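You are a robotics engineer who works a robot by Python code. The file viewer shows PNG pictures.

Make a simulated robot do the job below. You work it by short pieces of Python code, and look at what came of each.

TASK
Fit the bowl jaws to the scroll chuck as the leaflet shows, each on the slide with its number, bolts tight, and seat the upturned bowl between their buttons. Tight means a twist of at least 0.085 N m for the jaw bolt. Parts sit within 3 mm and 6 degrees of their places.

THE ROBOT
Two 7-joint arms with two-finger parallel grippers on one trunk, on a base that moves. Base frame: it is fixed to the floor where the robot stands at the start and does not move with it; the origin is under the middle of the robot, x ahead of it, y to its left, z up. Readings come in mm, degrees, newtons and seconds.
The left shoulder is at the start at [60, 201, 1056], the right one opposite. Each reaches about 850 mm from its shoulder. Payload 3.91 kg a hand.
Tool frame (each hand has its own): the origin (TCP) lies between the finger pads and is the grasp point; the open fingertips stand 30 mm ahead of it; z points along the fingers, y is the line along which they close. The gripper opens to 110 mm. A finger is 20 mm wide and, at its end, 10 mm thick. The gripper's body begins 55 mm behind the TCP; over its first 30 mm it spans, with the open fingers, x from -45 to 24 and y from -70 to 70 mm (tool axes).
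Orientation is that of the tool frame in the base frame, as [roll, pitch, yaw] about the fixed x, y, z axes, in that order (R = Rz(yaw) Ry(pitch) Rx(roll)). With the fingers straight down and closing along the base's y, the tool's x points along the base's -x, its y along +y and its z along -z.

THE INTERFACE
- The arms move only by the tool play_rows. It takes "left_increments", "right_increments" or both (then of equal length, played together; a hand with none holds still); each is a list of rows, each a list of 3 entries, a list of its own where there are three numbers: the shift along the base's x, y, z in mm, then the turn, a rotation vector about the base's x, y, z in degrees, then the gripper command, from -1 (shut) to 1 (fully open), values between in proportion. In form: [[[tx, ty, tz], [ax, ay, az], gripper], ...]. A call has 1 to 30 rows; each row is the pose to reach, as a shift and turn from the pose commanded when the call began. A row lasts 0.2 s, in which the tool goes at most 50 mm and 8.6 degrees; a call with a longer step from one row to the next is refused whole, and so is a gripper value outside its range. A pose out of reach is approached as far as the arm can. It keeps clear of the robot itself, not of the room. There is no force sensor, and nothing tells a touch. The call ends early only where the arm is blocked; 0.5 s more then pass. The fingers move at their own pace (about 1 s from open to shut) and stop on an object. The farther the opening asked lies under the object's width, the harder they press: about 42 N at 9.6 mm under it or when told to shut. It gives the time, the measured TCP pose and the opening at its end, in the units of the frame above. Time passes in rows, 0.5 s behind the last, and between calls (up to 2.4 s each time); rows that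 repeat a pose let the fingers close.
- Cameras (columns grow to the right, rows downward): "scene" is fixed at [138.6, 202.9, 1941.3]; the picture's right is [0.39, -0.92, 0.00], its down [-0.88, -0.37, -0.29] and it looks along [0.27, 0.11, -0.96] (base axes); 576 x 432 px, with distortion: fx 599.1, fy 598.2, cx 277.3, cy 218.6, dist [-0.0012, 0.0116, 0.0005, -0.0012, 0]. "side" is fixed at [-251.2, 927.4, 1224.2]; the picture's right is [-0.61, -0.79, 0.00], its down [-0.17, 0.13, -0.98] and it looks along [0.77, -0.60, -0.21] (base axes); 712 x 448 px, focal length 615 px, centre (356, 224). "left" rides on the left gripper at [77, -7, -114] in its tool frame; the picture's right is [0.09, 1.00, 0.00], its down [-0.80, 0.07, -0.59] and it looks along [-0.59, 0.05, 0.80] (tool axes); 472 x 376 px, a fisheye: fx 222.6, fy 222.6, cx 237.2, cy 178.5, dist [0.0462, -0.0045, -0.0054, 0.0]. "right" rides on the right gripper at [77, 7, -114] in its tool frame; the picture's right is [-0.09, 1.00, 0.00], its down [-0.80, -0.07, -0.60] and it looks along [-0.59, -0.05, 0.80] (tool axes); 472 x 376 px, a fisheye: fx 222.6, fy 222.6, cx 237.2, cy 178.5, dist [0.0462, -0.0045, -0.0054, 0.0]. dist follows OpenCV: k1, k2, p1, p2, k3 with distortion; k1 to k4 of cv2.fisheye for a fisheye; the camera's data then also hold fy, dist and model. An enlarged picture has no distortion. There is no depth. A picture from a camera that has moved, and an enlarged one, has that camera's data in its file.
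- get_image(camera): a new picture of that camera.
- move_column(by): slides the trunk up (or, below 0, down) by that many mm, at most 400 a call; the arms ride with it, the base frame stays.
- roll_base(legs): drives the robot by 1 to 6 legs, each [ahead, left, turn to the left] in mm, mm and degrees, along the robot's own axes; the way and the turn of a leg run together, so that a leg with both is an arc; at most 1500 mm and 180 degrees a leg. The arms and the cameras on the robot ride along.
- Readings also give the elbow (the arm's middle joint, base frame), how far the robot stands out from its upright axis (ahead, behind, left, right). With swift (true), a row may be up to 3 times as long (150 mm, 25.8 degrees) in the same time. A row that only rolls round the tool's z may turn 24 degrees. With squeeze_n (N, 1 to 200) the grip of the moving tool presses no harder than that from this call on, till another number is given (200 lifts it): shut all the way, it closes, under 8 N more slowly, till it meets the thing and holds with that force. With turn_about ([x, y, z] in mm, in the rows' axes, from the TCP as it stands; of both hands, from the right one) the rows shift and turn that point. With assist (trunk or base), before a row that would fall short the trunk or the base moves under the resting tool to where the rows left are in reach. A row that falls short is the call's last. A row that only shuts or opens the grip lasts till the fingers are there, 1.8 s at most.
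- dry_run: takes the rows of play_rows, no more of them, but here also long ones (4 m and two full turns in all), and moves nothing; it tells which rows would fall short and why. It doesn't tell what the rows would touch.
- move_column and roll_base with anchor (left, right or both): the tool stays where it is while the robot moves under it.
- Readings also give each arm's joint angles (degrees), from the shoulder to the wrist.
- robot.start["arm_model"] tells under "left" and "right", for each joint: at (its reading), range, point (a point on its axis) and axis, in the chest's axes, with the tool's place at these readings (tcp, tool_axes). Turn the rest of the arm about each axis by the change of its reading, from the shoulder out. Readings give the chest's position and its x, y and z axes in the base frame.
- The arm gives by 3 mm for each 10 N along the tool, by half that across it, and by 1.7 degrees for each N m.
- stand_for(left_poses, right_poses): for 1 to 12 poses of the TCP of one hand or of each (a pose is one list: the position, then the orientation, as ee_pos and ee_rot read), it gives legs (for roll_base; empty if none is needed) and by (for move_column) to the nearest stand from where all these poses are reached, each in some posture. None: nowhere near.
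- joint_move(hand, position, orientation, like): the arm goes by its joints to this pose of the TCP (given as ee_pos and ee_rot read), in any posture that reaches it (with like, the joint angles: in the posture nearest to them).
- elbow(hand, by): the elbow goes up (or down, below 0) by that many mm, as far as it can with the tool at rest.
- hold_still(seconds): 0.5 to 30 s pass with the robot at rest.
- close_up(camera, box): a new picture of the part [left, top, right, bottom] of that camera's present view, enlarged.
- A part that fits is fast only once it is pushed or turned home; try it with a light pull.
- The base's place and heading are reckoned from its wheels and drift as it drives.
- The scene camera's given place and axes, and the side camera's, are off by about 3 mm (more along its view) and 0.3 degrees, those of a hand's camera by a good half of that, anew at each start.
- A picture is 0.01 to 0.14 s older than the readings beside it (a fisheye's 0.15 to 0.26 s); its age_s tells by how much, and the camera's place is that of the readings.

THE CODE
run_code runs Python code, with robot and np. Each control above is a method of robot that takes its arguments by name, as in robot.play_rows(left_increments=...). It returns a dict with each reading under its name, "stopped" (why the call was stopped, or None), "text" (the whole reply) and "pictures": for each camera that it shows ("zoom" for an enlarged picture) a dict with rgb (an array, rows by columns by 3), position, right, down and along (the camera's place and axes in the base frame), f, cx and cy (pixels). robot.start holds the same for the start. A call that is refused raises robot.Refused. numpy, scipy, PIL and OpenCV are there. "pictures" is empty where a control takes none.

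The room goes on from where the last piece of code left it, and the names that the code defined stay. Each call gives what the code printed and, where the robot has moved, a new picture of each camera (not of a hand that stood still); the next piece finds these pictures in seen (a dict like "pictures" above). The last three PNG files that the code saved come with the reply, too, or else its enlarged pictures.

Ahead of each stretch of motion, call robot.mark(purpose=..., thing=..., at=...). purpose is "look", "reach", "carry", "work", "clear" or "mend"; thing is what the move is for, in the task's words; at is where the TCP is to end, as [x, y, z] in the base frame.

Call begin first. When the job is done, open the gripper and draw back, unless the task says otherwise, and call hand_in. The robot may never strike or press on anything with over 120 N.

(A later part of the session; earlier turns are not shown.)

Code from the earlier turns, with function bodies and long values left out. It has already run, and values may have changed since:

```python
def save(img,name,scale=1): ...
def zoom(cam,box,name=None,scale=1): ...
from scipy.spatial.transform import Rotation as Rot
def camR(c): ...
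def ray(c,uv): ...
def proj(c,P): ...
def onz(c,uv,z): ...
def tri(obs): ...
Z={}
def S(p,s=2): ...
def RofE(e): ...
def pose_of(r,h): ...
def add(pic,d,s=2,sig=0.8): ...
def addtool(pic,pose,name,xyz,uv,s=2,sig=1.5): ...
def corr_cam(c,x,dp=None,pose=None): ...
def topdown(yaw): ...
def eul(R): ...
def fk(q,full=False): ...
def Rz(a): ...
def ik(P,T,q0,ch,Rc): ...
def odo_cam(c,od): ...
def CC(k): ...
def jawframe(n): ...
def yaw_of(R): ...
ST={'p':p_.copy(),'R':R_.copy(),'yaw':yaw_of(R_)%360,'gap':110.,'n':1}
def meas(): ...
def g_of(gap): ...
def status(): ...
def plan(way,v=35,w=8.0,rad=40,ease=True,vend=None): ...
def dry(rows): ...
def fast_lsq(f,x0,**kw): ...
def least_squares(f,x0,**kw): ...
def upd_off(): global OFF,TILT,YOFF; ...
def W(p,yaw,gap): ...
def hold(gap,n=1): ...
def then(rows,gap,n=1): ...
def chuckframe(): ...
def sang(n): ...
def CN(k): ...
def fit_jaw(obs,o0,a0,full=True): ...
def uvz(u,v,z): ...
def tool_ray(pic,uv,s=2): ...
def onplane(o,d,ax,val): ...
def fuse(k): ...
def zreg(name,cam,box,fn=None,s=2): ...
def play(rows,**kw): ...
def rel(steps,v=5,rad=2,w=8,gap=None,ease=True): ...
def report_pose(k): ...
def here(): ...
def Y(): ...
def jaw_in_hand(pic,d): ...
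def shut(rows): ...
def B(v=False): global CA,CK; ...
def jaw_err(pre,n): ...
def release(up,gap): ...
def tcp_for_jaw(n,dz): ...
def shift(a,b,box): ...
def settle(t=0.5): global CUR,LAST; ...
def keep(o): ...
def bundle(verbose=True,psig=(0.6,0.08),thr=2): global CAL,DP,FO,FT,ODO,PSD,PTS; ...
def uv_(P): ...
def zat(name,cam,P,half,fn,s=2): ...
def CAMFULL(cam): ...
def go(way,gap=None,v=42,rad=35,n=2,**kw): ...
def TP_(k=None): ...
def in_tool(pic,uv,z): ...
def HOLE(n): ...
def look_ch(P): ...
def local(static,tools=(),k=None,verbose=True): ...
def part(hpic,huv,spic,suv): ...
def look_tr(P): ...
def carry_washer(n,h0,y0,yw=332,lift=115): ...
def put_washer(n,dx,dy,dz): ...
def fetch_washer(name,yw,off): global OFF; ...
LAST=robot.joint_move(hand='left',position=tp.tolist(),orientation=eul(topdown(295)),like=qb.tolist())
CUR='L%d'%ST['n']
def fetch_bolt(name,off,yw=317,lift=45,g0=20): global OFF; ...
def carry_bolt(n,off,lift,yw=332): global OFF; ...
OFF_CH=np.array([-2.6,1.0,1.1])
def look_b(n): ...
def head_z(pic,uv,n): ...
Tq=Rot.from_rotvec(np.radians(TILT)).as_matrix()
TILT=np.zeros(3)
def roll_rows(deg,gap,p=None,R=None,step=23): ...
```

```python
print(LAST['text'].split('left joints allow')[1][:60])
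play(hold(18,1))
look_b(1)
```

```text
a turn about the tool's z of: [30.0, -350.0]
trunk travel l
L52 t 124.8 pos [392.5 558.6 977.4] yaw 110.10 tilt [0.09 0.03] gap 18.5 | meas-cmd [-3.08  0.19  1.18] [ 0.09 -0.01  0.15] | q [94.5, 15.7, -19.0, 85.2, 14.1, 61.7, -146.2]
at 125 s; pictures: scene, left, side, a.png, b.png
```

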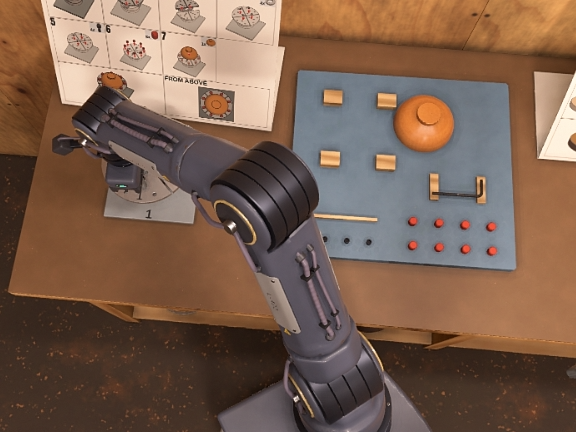

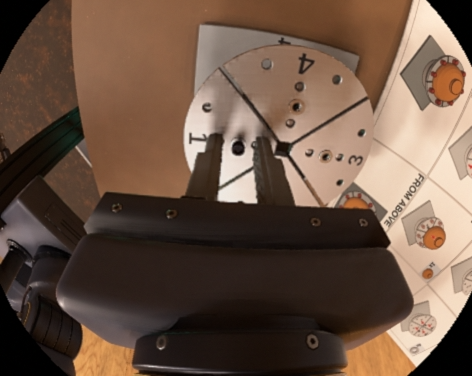

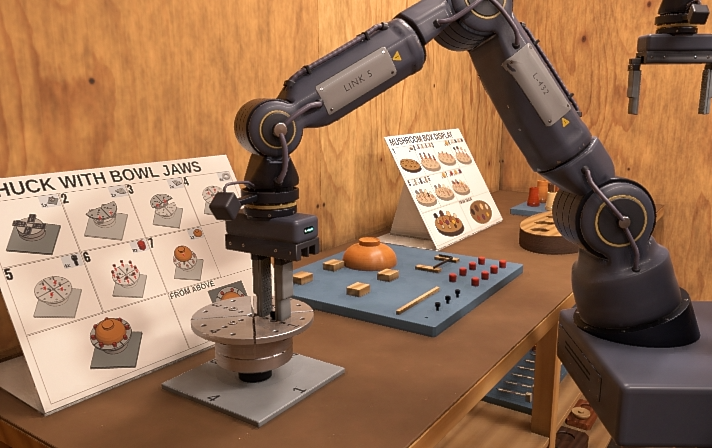

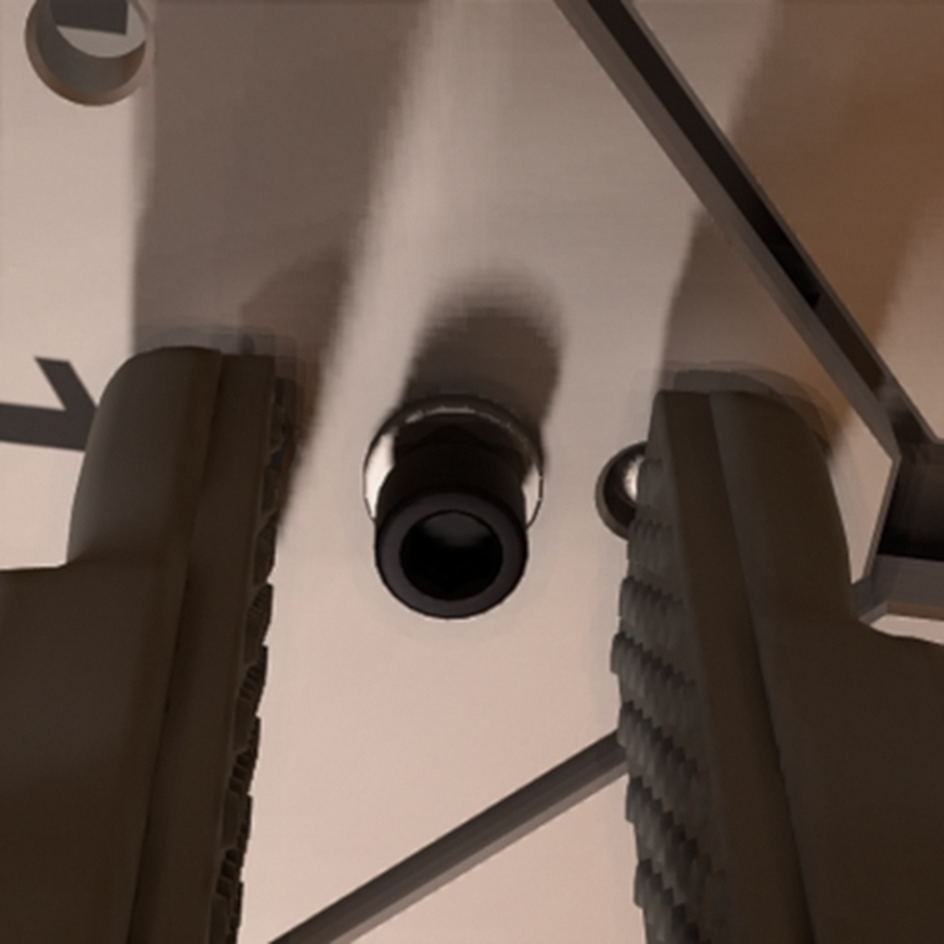

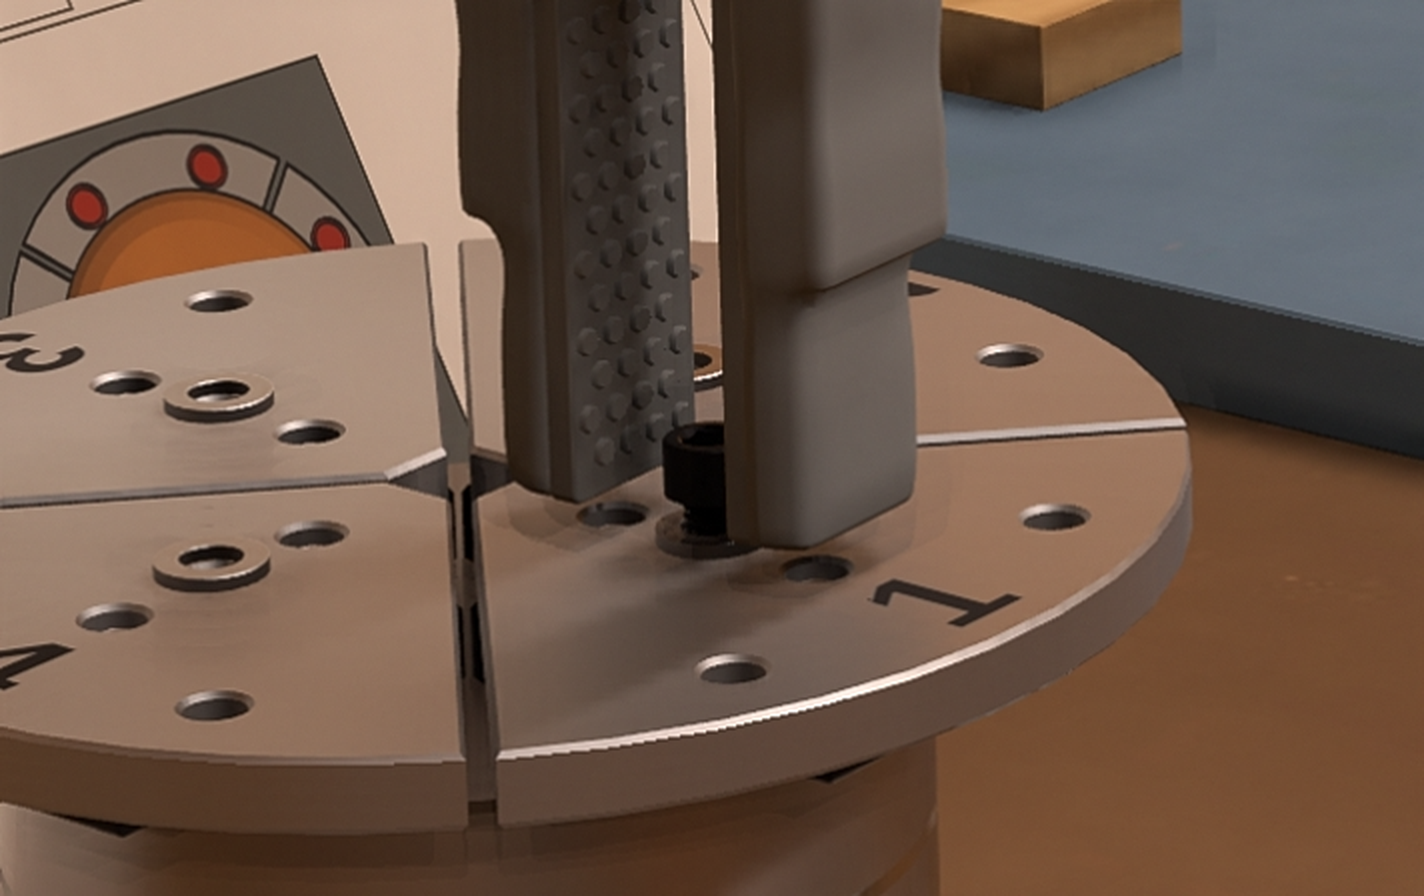

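```python
def wind_back(deg,shift=(0,0,0),gap=18):
    p=ST['p']+np.array(shift,float);R=ST['R']@Rot.from_euler('z',-8,degrees=True).as_matrix()
    rows=[(p,R,gap)]+roll_rows(-(deg-8),gap,p,R)
    return rows
def stroke(deg,shift=(0,0,0),back=None,open_after=True,sq=30,quiet=True):
    rows=wind_back(deg if back is None else back,shift)
    play(then(then(rows,18,1),0,1),quiet=quiet,squeeze_n=sq)
    rows=then(roll_rows(deg,0),0,1)
    play(then(rows,18,1) if open_after else rows)
def top_px(pic,x0=660,x1=740,y0=380,y1=520):
    im=np.asarray(Z[pic]['rgb']).astype(float).max(2)[y0//2:y1//2,x0//2:x1//2]
    return im
stroke(340,shift=(0,0,-2.3),quiet=False)
look_b(1)
```

```text
L53 t 129.8 pos [393.1 558.2 974.2] yaw 450.30 tilt [-0.1 -0.1] gap 9.1 | meas-cmd [-2.48 -0.21  0.28] [-0.05  0.18  0.35] | q [58.6, 34.4, -79.8, 85.4, 49.0, 74.8, 170.8]
L54 t 133.9 pos [392.8 558.5 974.8] yaw 109.90 tilt [-0.22  0.03] gap 17.9 | meas-cmd [-2.78  0.09  0.88] [ 0.08  0.31 -0.05] | q [95.4, 15.8, -17.7, 85.2, 13.6, 61.4, -146.0]
at 134 s; pictures: scene, side, a.png, b.png
```

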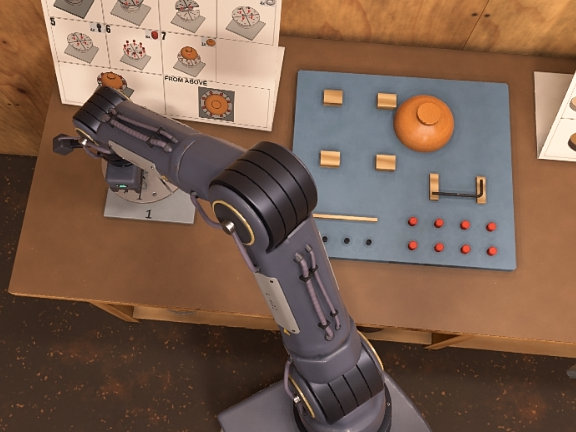

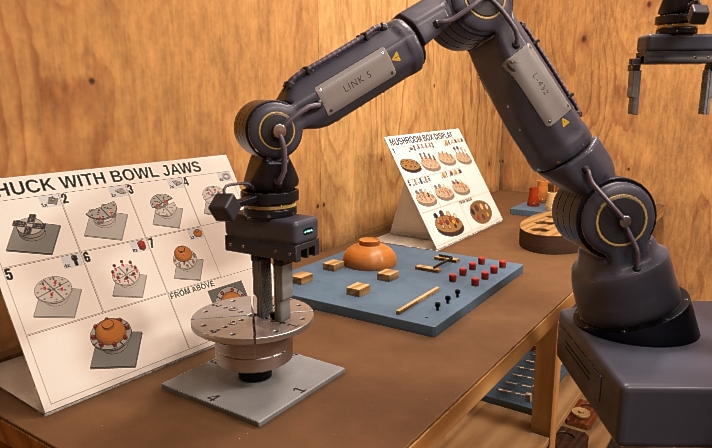

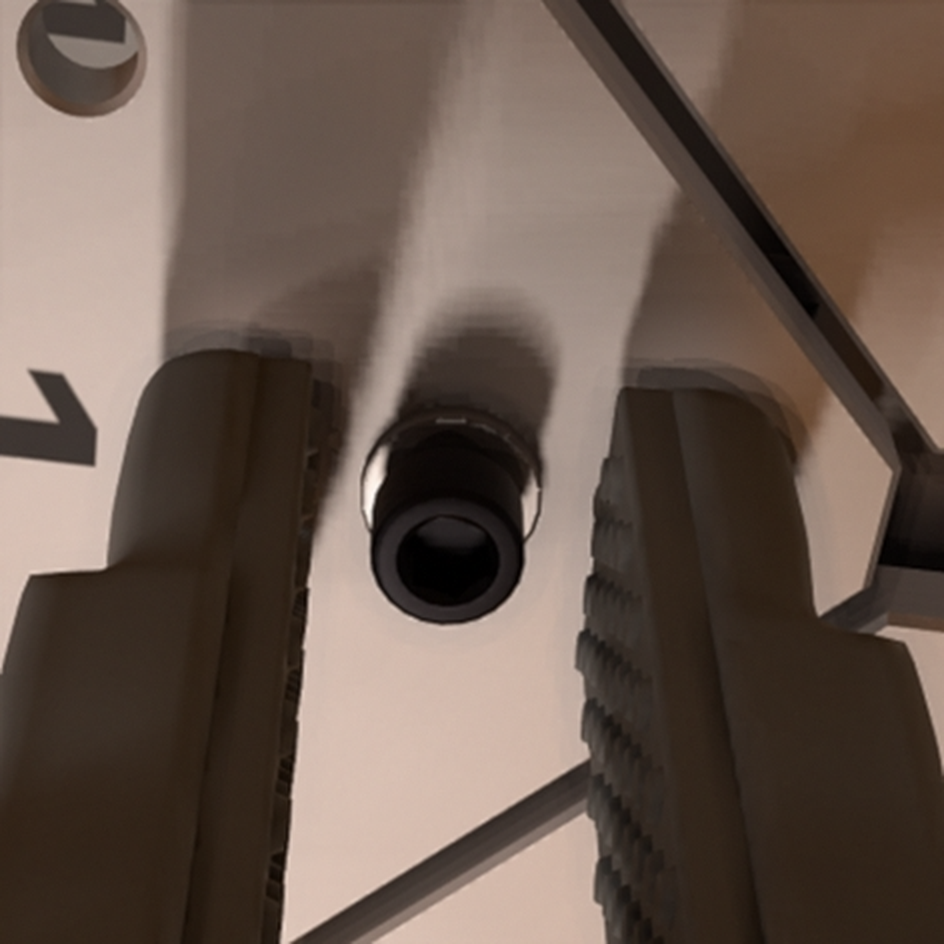

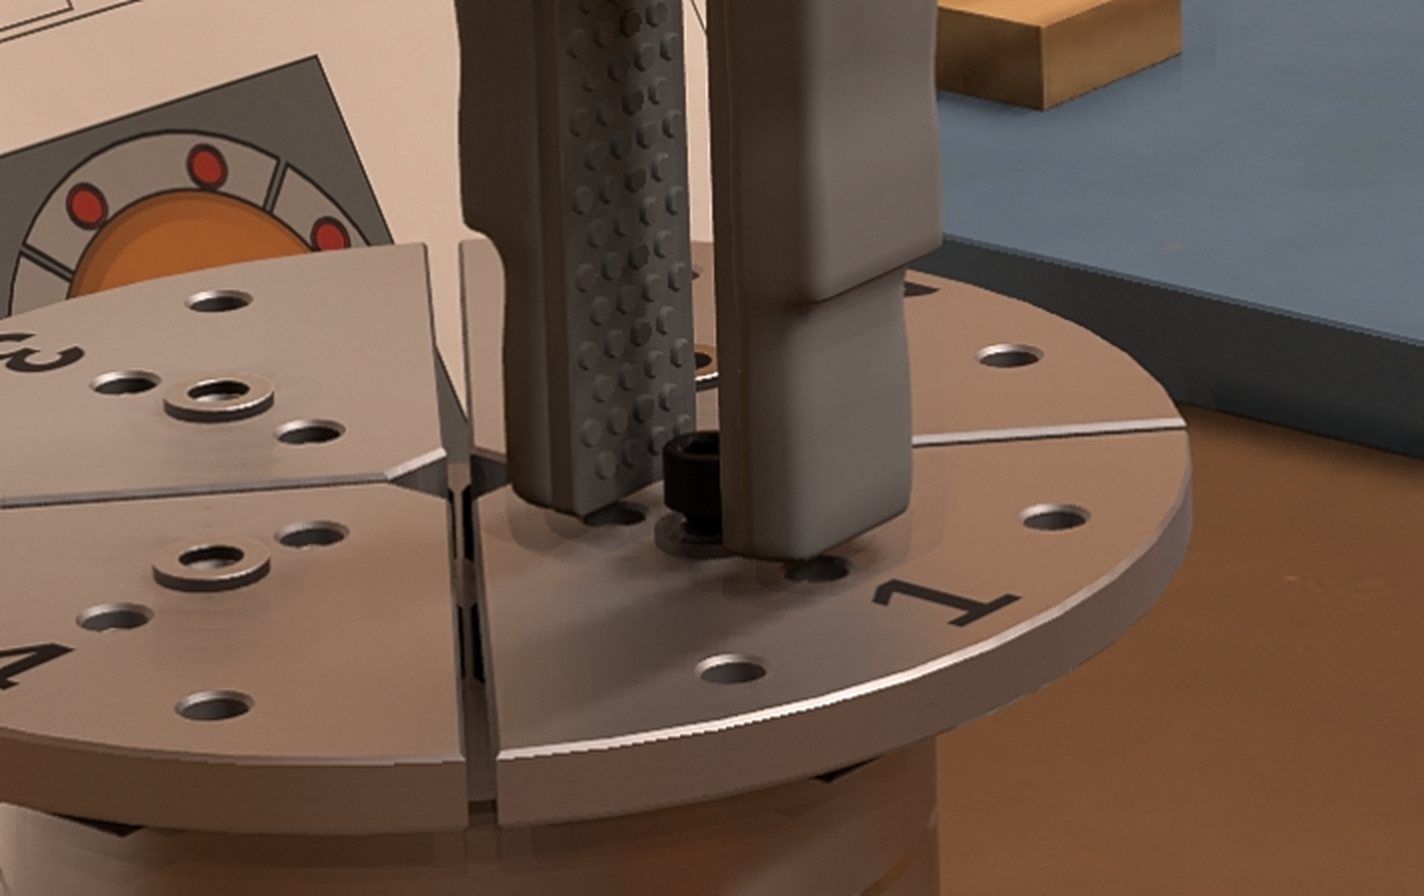

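```python
stroke(340);stroke(340)
look_b(1)
```

```text
L56 t 143.5 pos [394.  558.2 974.6] yaw 109.90 tilt [-0. -0.] gap 17.9 | meas-cmd [-1.58 -0.21  0.68] [ 0.05  0.08 -0.05] | q [95.7, 15.9, -17.5, 85.4, 13.8, 61.2, -146.2]
L58 t 152.2 pos [393.3 559.6 975.4] yaw 109.70 tilt [-0.09 -0.03] gap 18.5 | meas-cmd [-2.28  1.19  1.48] [ 0.02  0.18 -0.25] | q [96.0, 15.8, -17.0, 85.2, 13.5, 61.4, -146.2]
at 152 s; pictures: scene, side, a.png, b.png
```

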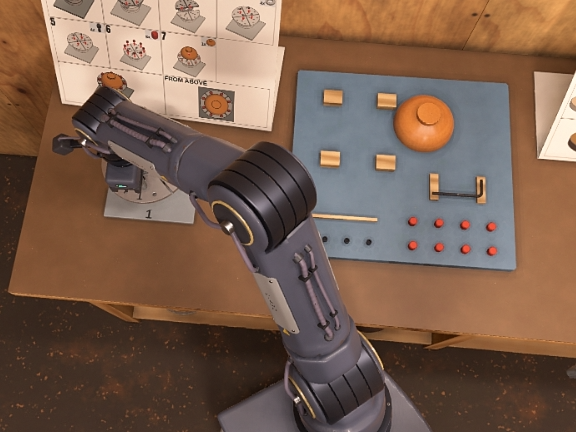

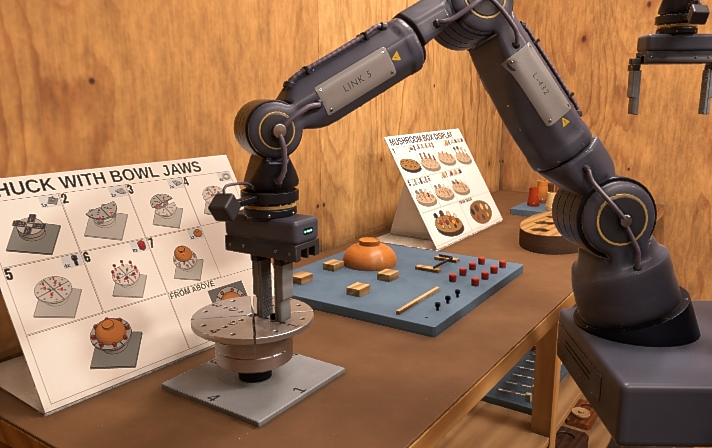

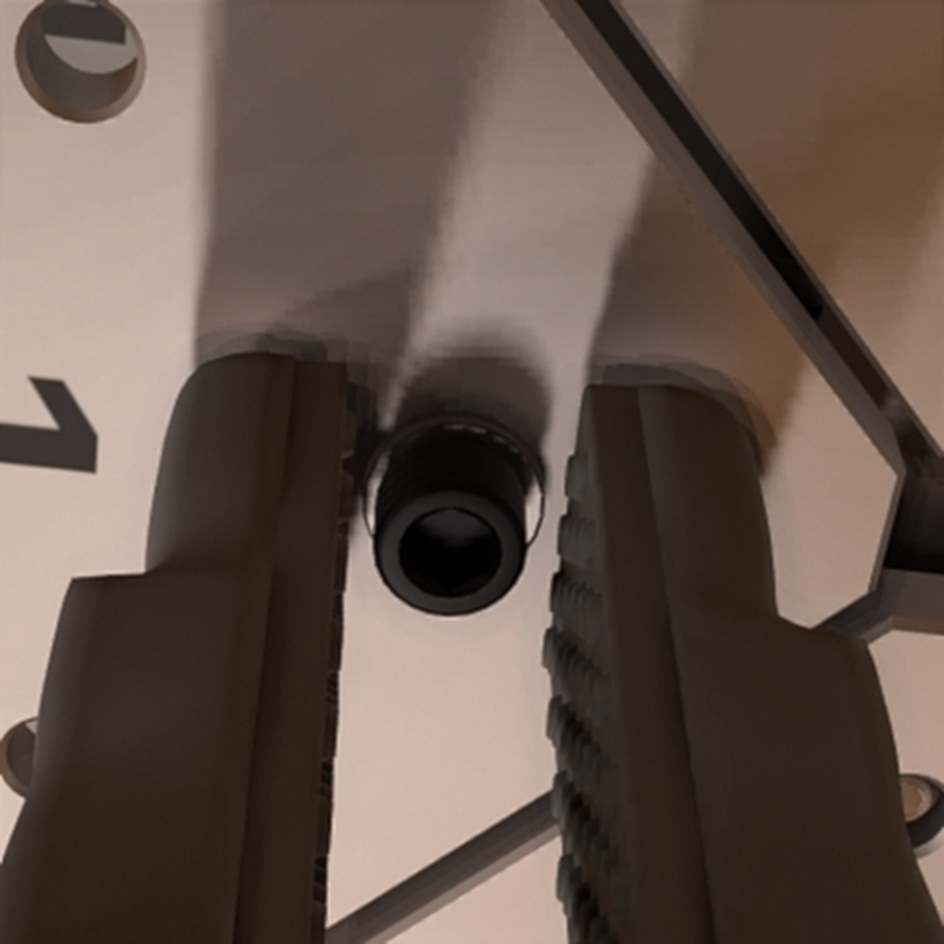

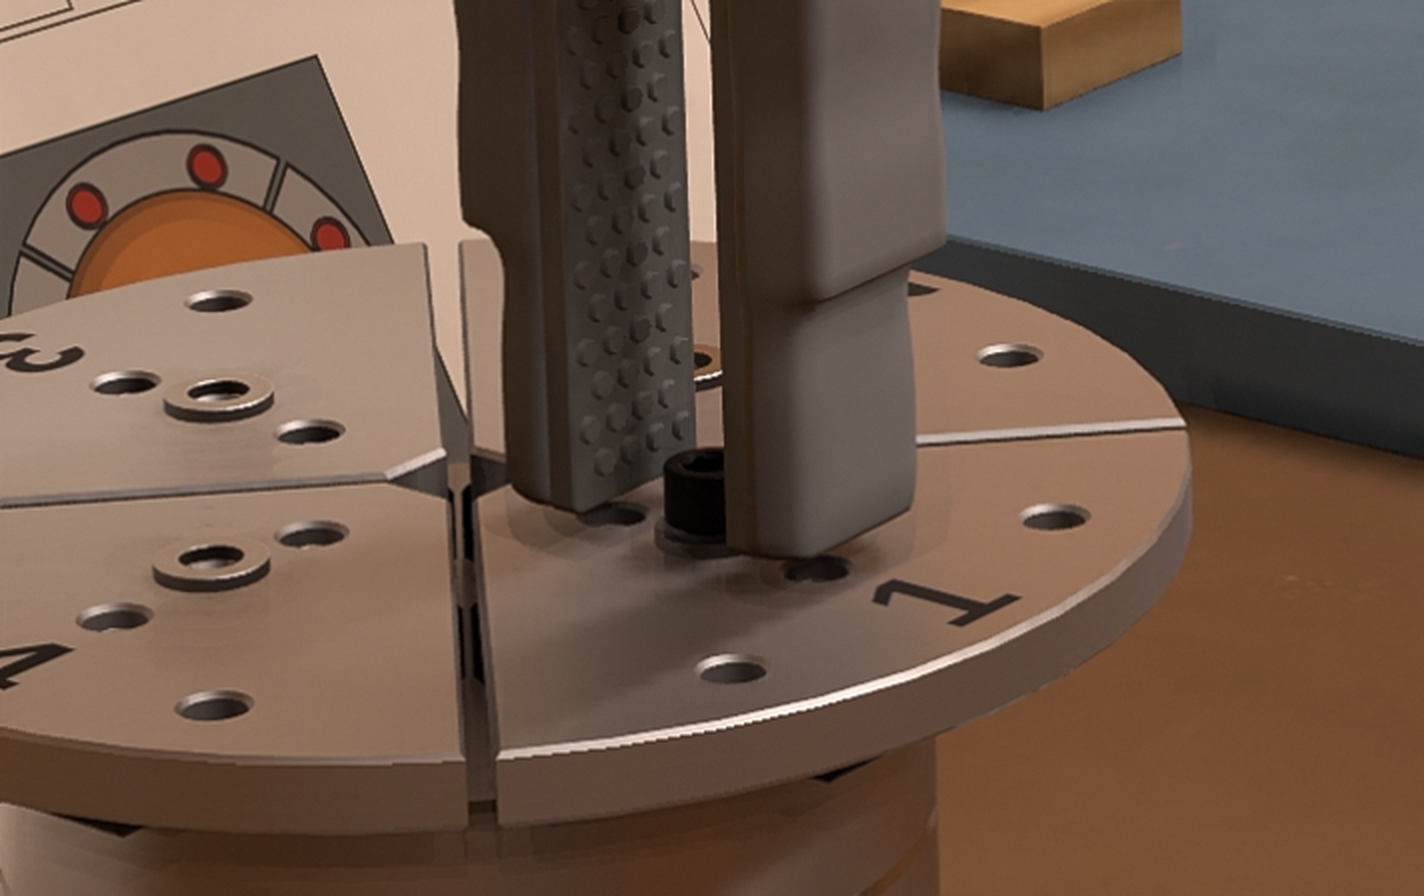

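```python
look_b(1)
print(Z[CUR+'_w'].keys())
print([k for k in Z.keys()][-12:])
```

```text
dict_keys(['position', 'right', 'down', 'along', 'f', 'cx', 'cy', 'age_s', 'rgb'])
['L49_w', 'sd_L49', 'L50_w', 'sd_L50', 'L51_w', 'sd_L51', 'L52_w', 'sd_L52', 'L54_w', 'sd_L54', 'L58_w', 'sd_L58']
at 152 s; pictures: a.png, b.png
```

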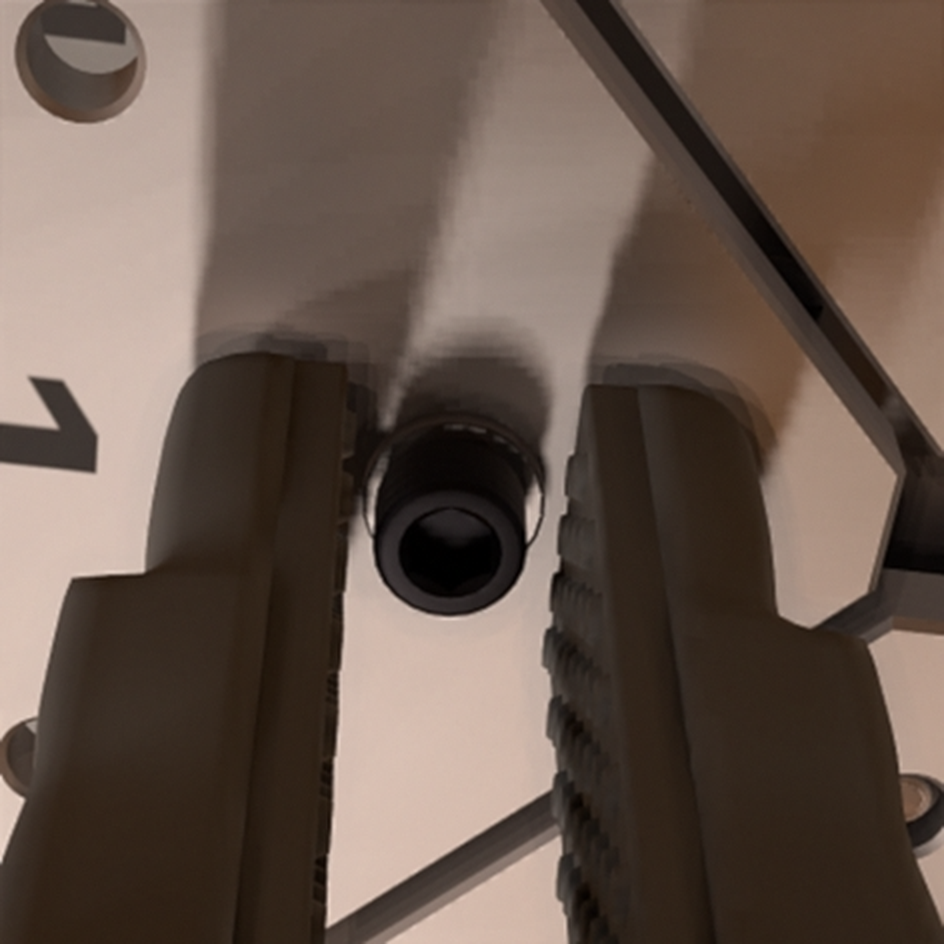

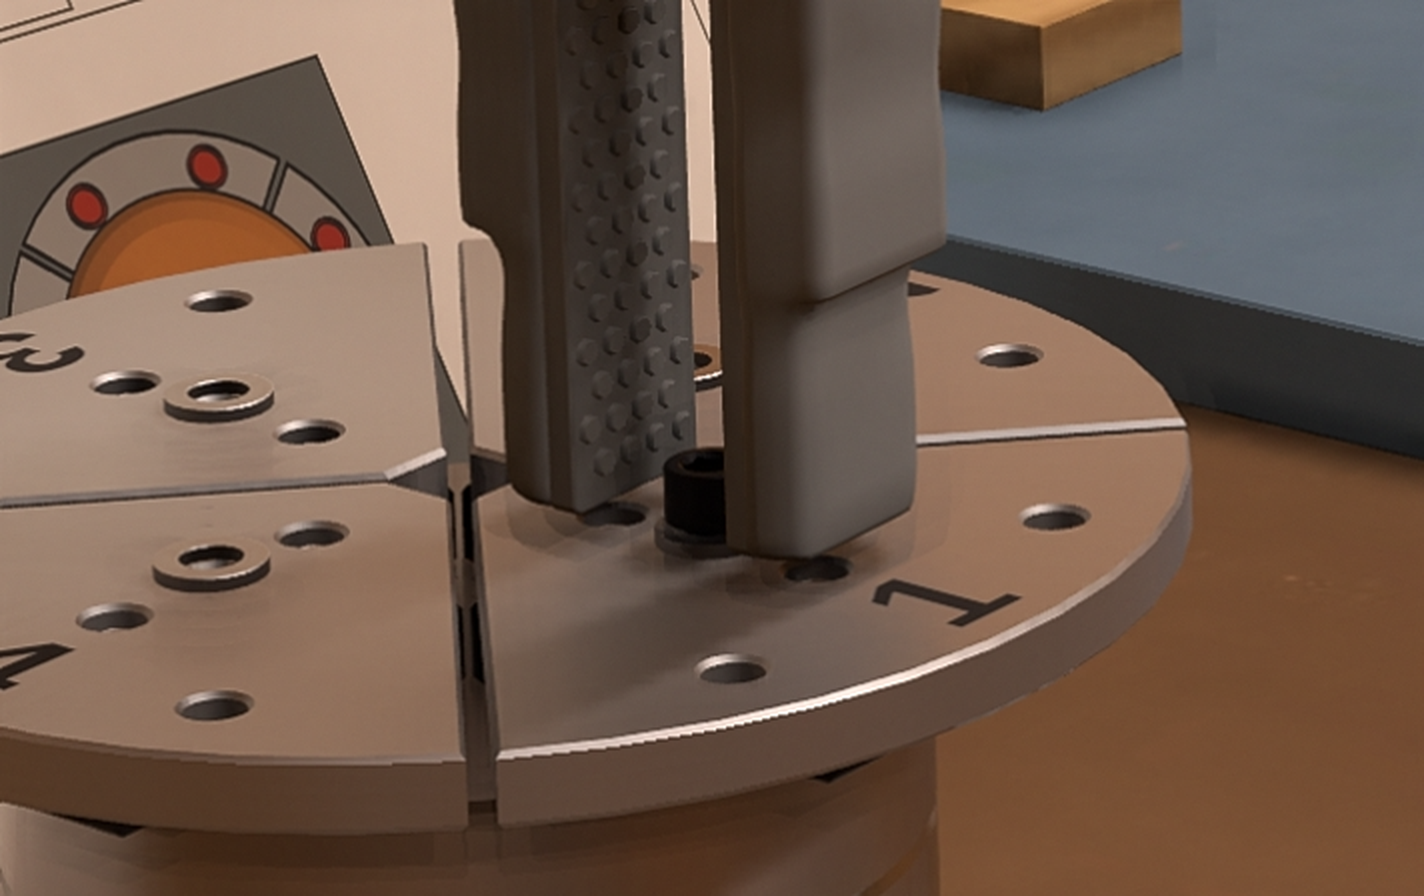

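```python
def enh(name,fn,box=(330,400,570,640),g=.45,s=4):
    im=np.asarray(Z[name]['rgb'],np.float32)
    x0,y0,x1,y1=[v//2 for v in box]
    c=im[y0:y1,x0:x1].mean(2); c=np.clip(c/ max(60,1),0,1)**g*255
    from PIL import Image
    Image.fromarray(c.astype(np.uint8)).resize(((x1-x0)*s,(y1-y0)*s),Image.BICUBIC).save(fn)
prev=CUR
robot.mark(purpose="work",thing="jaw bolt",at=(ST['p']+OFF_CH).tolist())
stroke(340)
look_b(1)
from PIL import Image
def pair(names,fn,box=(330,400,570,640),g=.5,s=4,top=50):
    ims=[]
    for name in names:
        im=np.asarray(Z[name]['rgb'],np.float32);x0,y0,x1,y1=[v//2 for v in box]
        c=np.clip(im[y0:y1,x0:x1].mean(2)/top,0,1)**g*255
        ims.append(np.asarray(Image.fromarray(c.astype(np.uint8)).resize(((x1-x0)*s,(y1-y0)*s),Image.BICUBIC)))
    Image.fromarray(np.hstack(ims)).save(fn)
pair(['L52_w','L54_w',prev+'_w',CUR+'_w'],'c.png',s=3)
```

```text
L60 t 161.9 pos [394.7 559.4 975.6] yaw 110.00 tilt [-0.12 -0.26] gap 18.1 | meas-cmd [-0.88  0.99  1.68] [-0.2   0.2   0.05] | q [95.4, 16.0, -17.6, 84.9, 13.6, 61.7, -145.8]
at 162 s; pictures: scene, side, a.png, b.png, c.png
```

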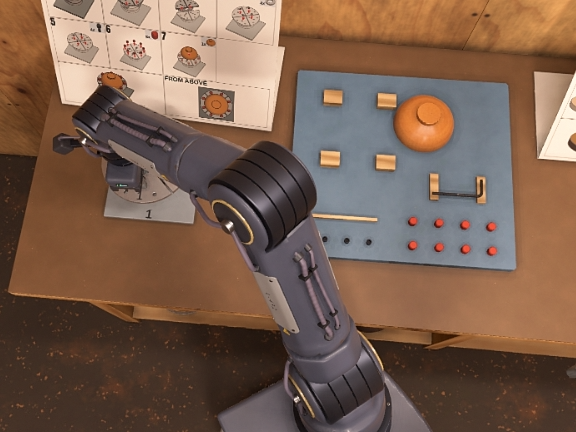

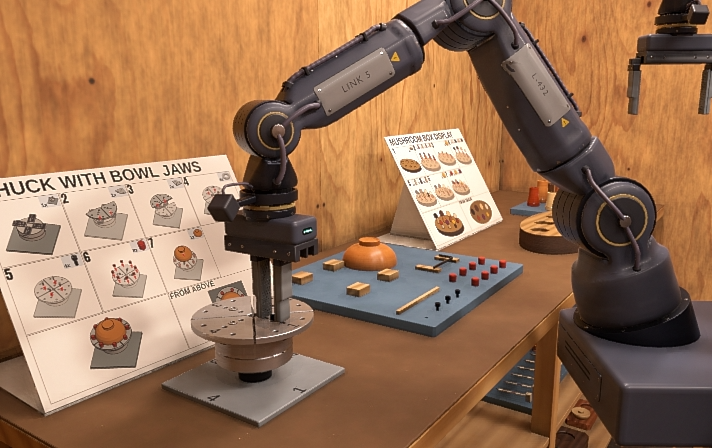

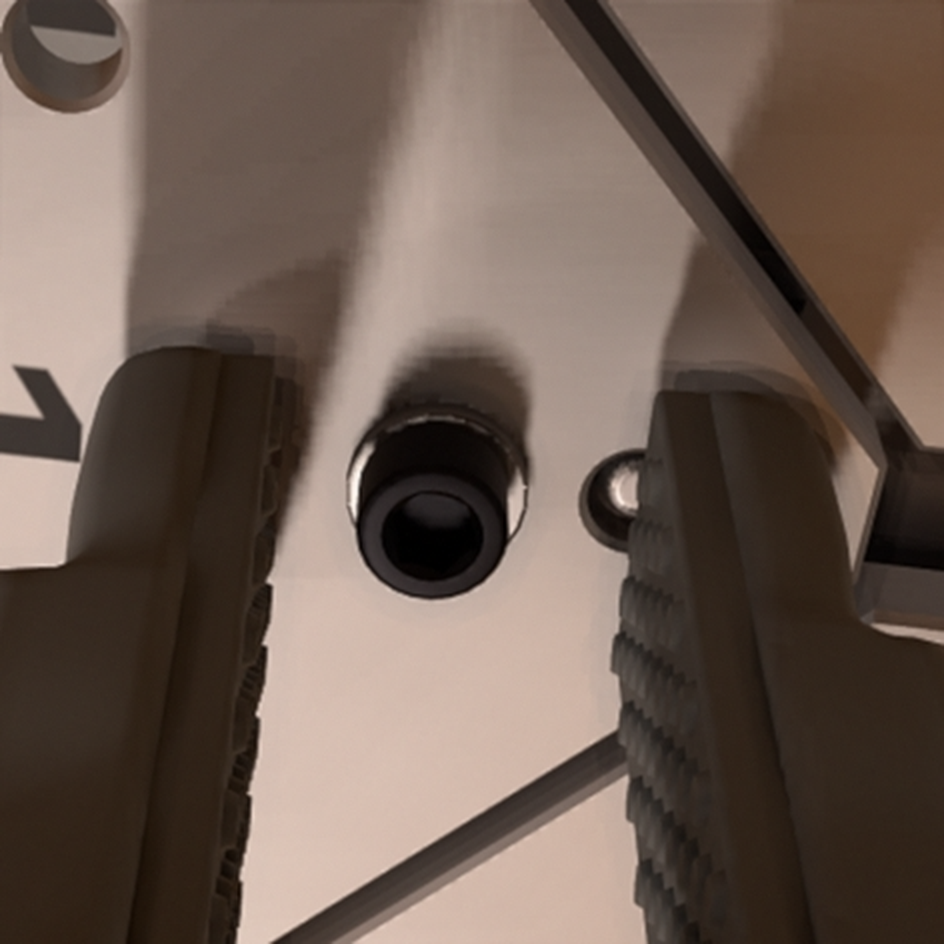

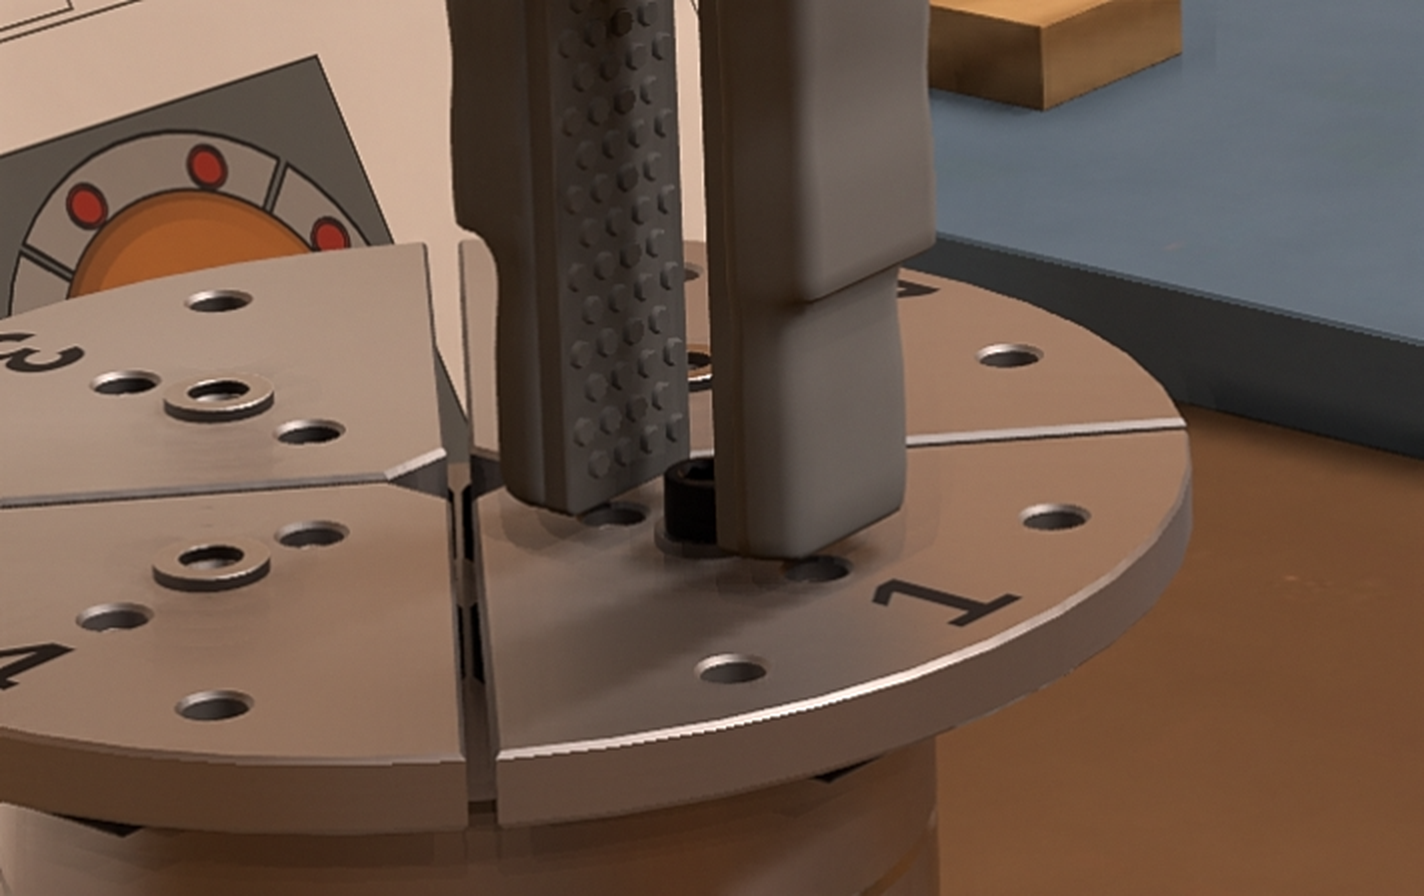

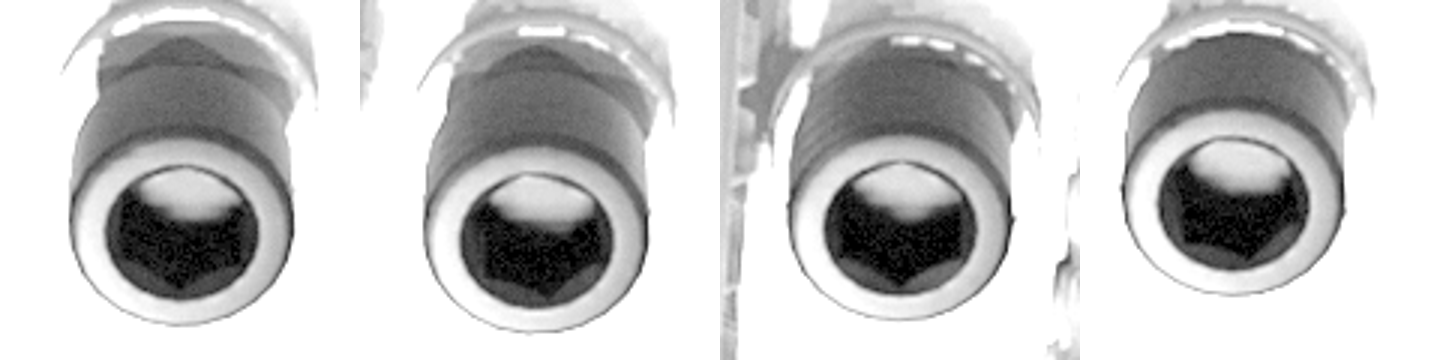

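```python
prev=CUR
rows=wind_back(130)
play(then(then(rows,18,1),0,2),squeeze_n=30)
zreg('t0','left',[200,105,280,185]); F0=robot.get_image(camera='left')['pictures']['left']
play(then(roll_rows(100,0),0,3))
look_b(1); F1=robot.get_image(camera='left')['pictures']['left']
pair([prev+'_w','t0',CUR+'_w'],'c.png',s=4)
```

```text
L61 t 165.3 pos [392.8 558.5 976. ] yaw 240.00 tilt [-0.07  0.27] gap 8.8 | meas-cmd [-2.78  0.09  2.08] [0.33 0.16 0.05] | q [79.9, 18.1, -38.5, 85.5, 22.0, 62.8, -21.9]
L62 t 167.2 pos [392.8 558.2 975.7] yaw 140.10 tilt [0.05 0.22] gap 8.8 | meas-cmd [-2.78 -0.21  1.78] [0.27 0.03 0.15] | q [91.7, 16.0, -22.5, 85.7, 15.6, 61.1, -117.4]
at 167 s; pictures: scene, left, side, a.png, b.png, c.png
```

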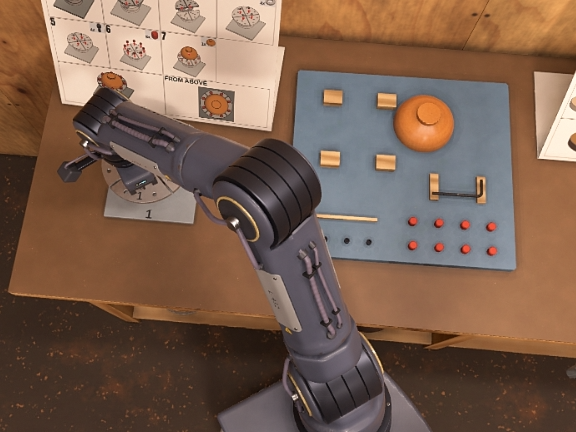

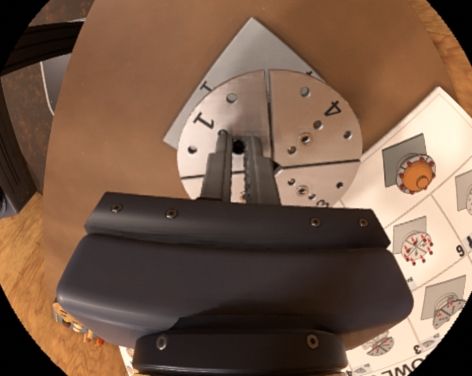

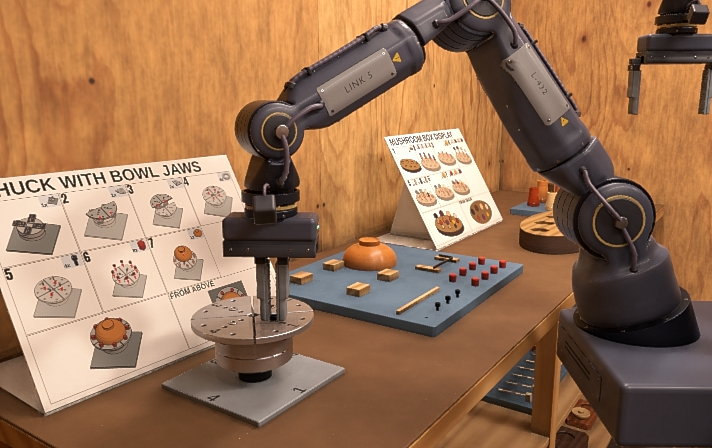

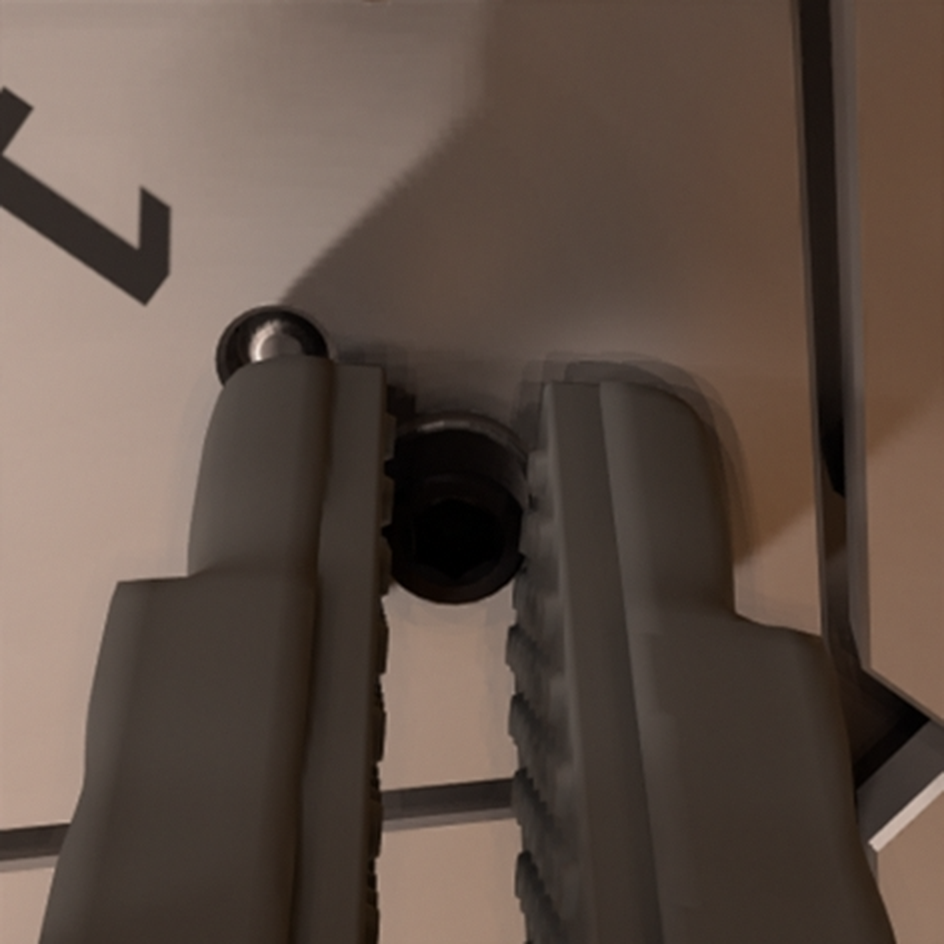

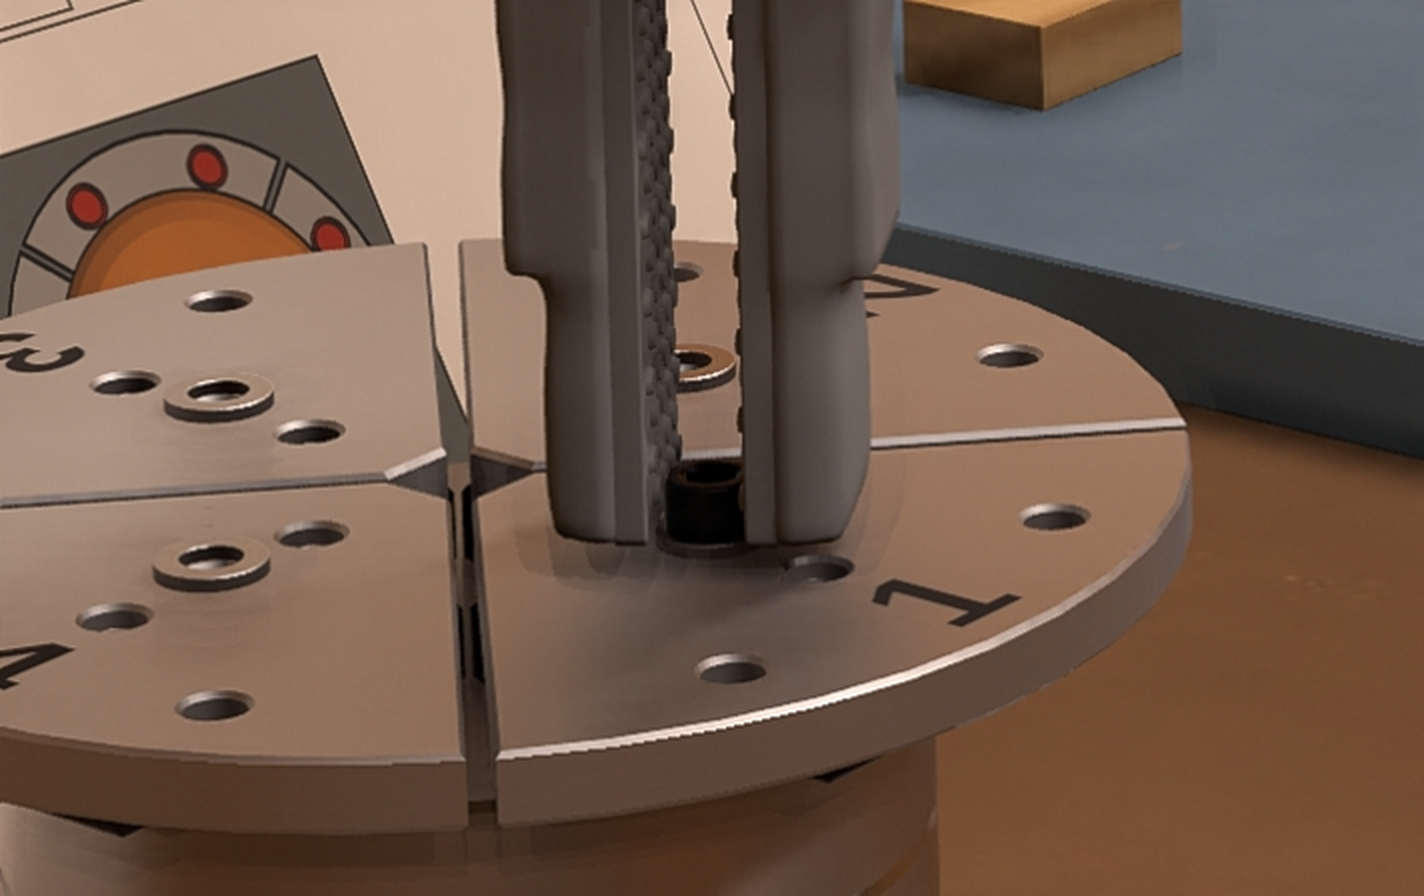

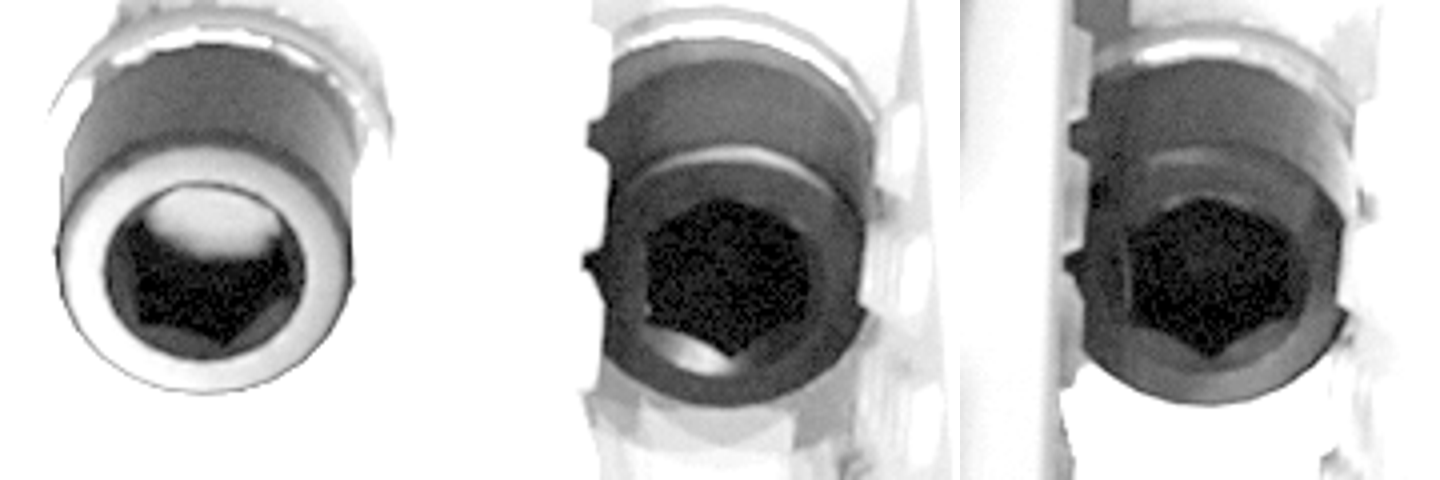

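```python
prev=CUR
play(then(roll_rows(45,0,step=15),0,3))
look_b(1); F2=robot.get_image(camera='left')['pictures']['left']
pair(['t0',prev+'_w',CUR+'_w'],'c.png',s=4)
```

```text
L63 t 168.7 pos [392.8 558.1 975.6] yaw 95.10 tilt [-0.03  0.3 ] gap 8.8 | meas-cmd [-2.78 -0.31  1.68] [0.35 0.11 0.15] | q [96.6, 15.5, -16.1, 85.7, 13.0, 60.8, -160.5]
at 169 s; pictures: scene, left, side, a.png, b.png, c.png
```

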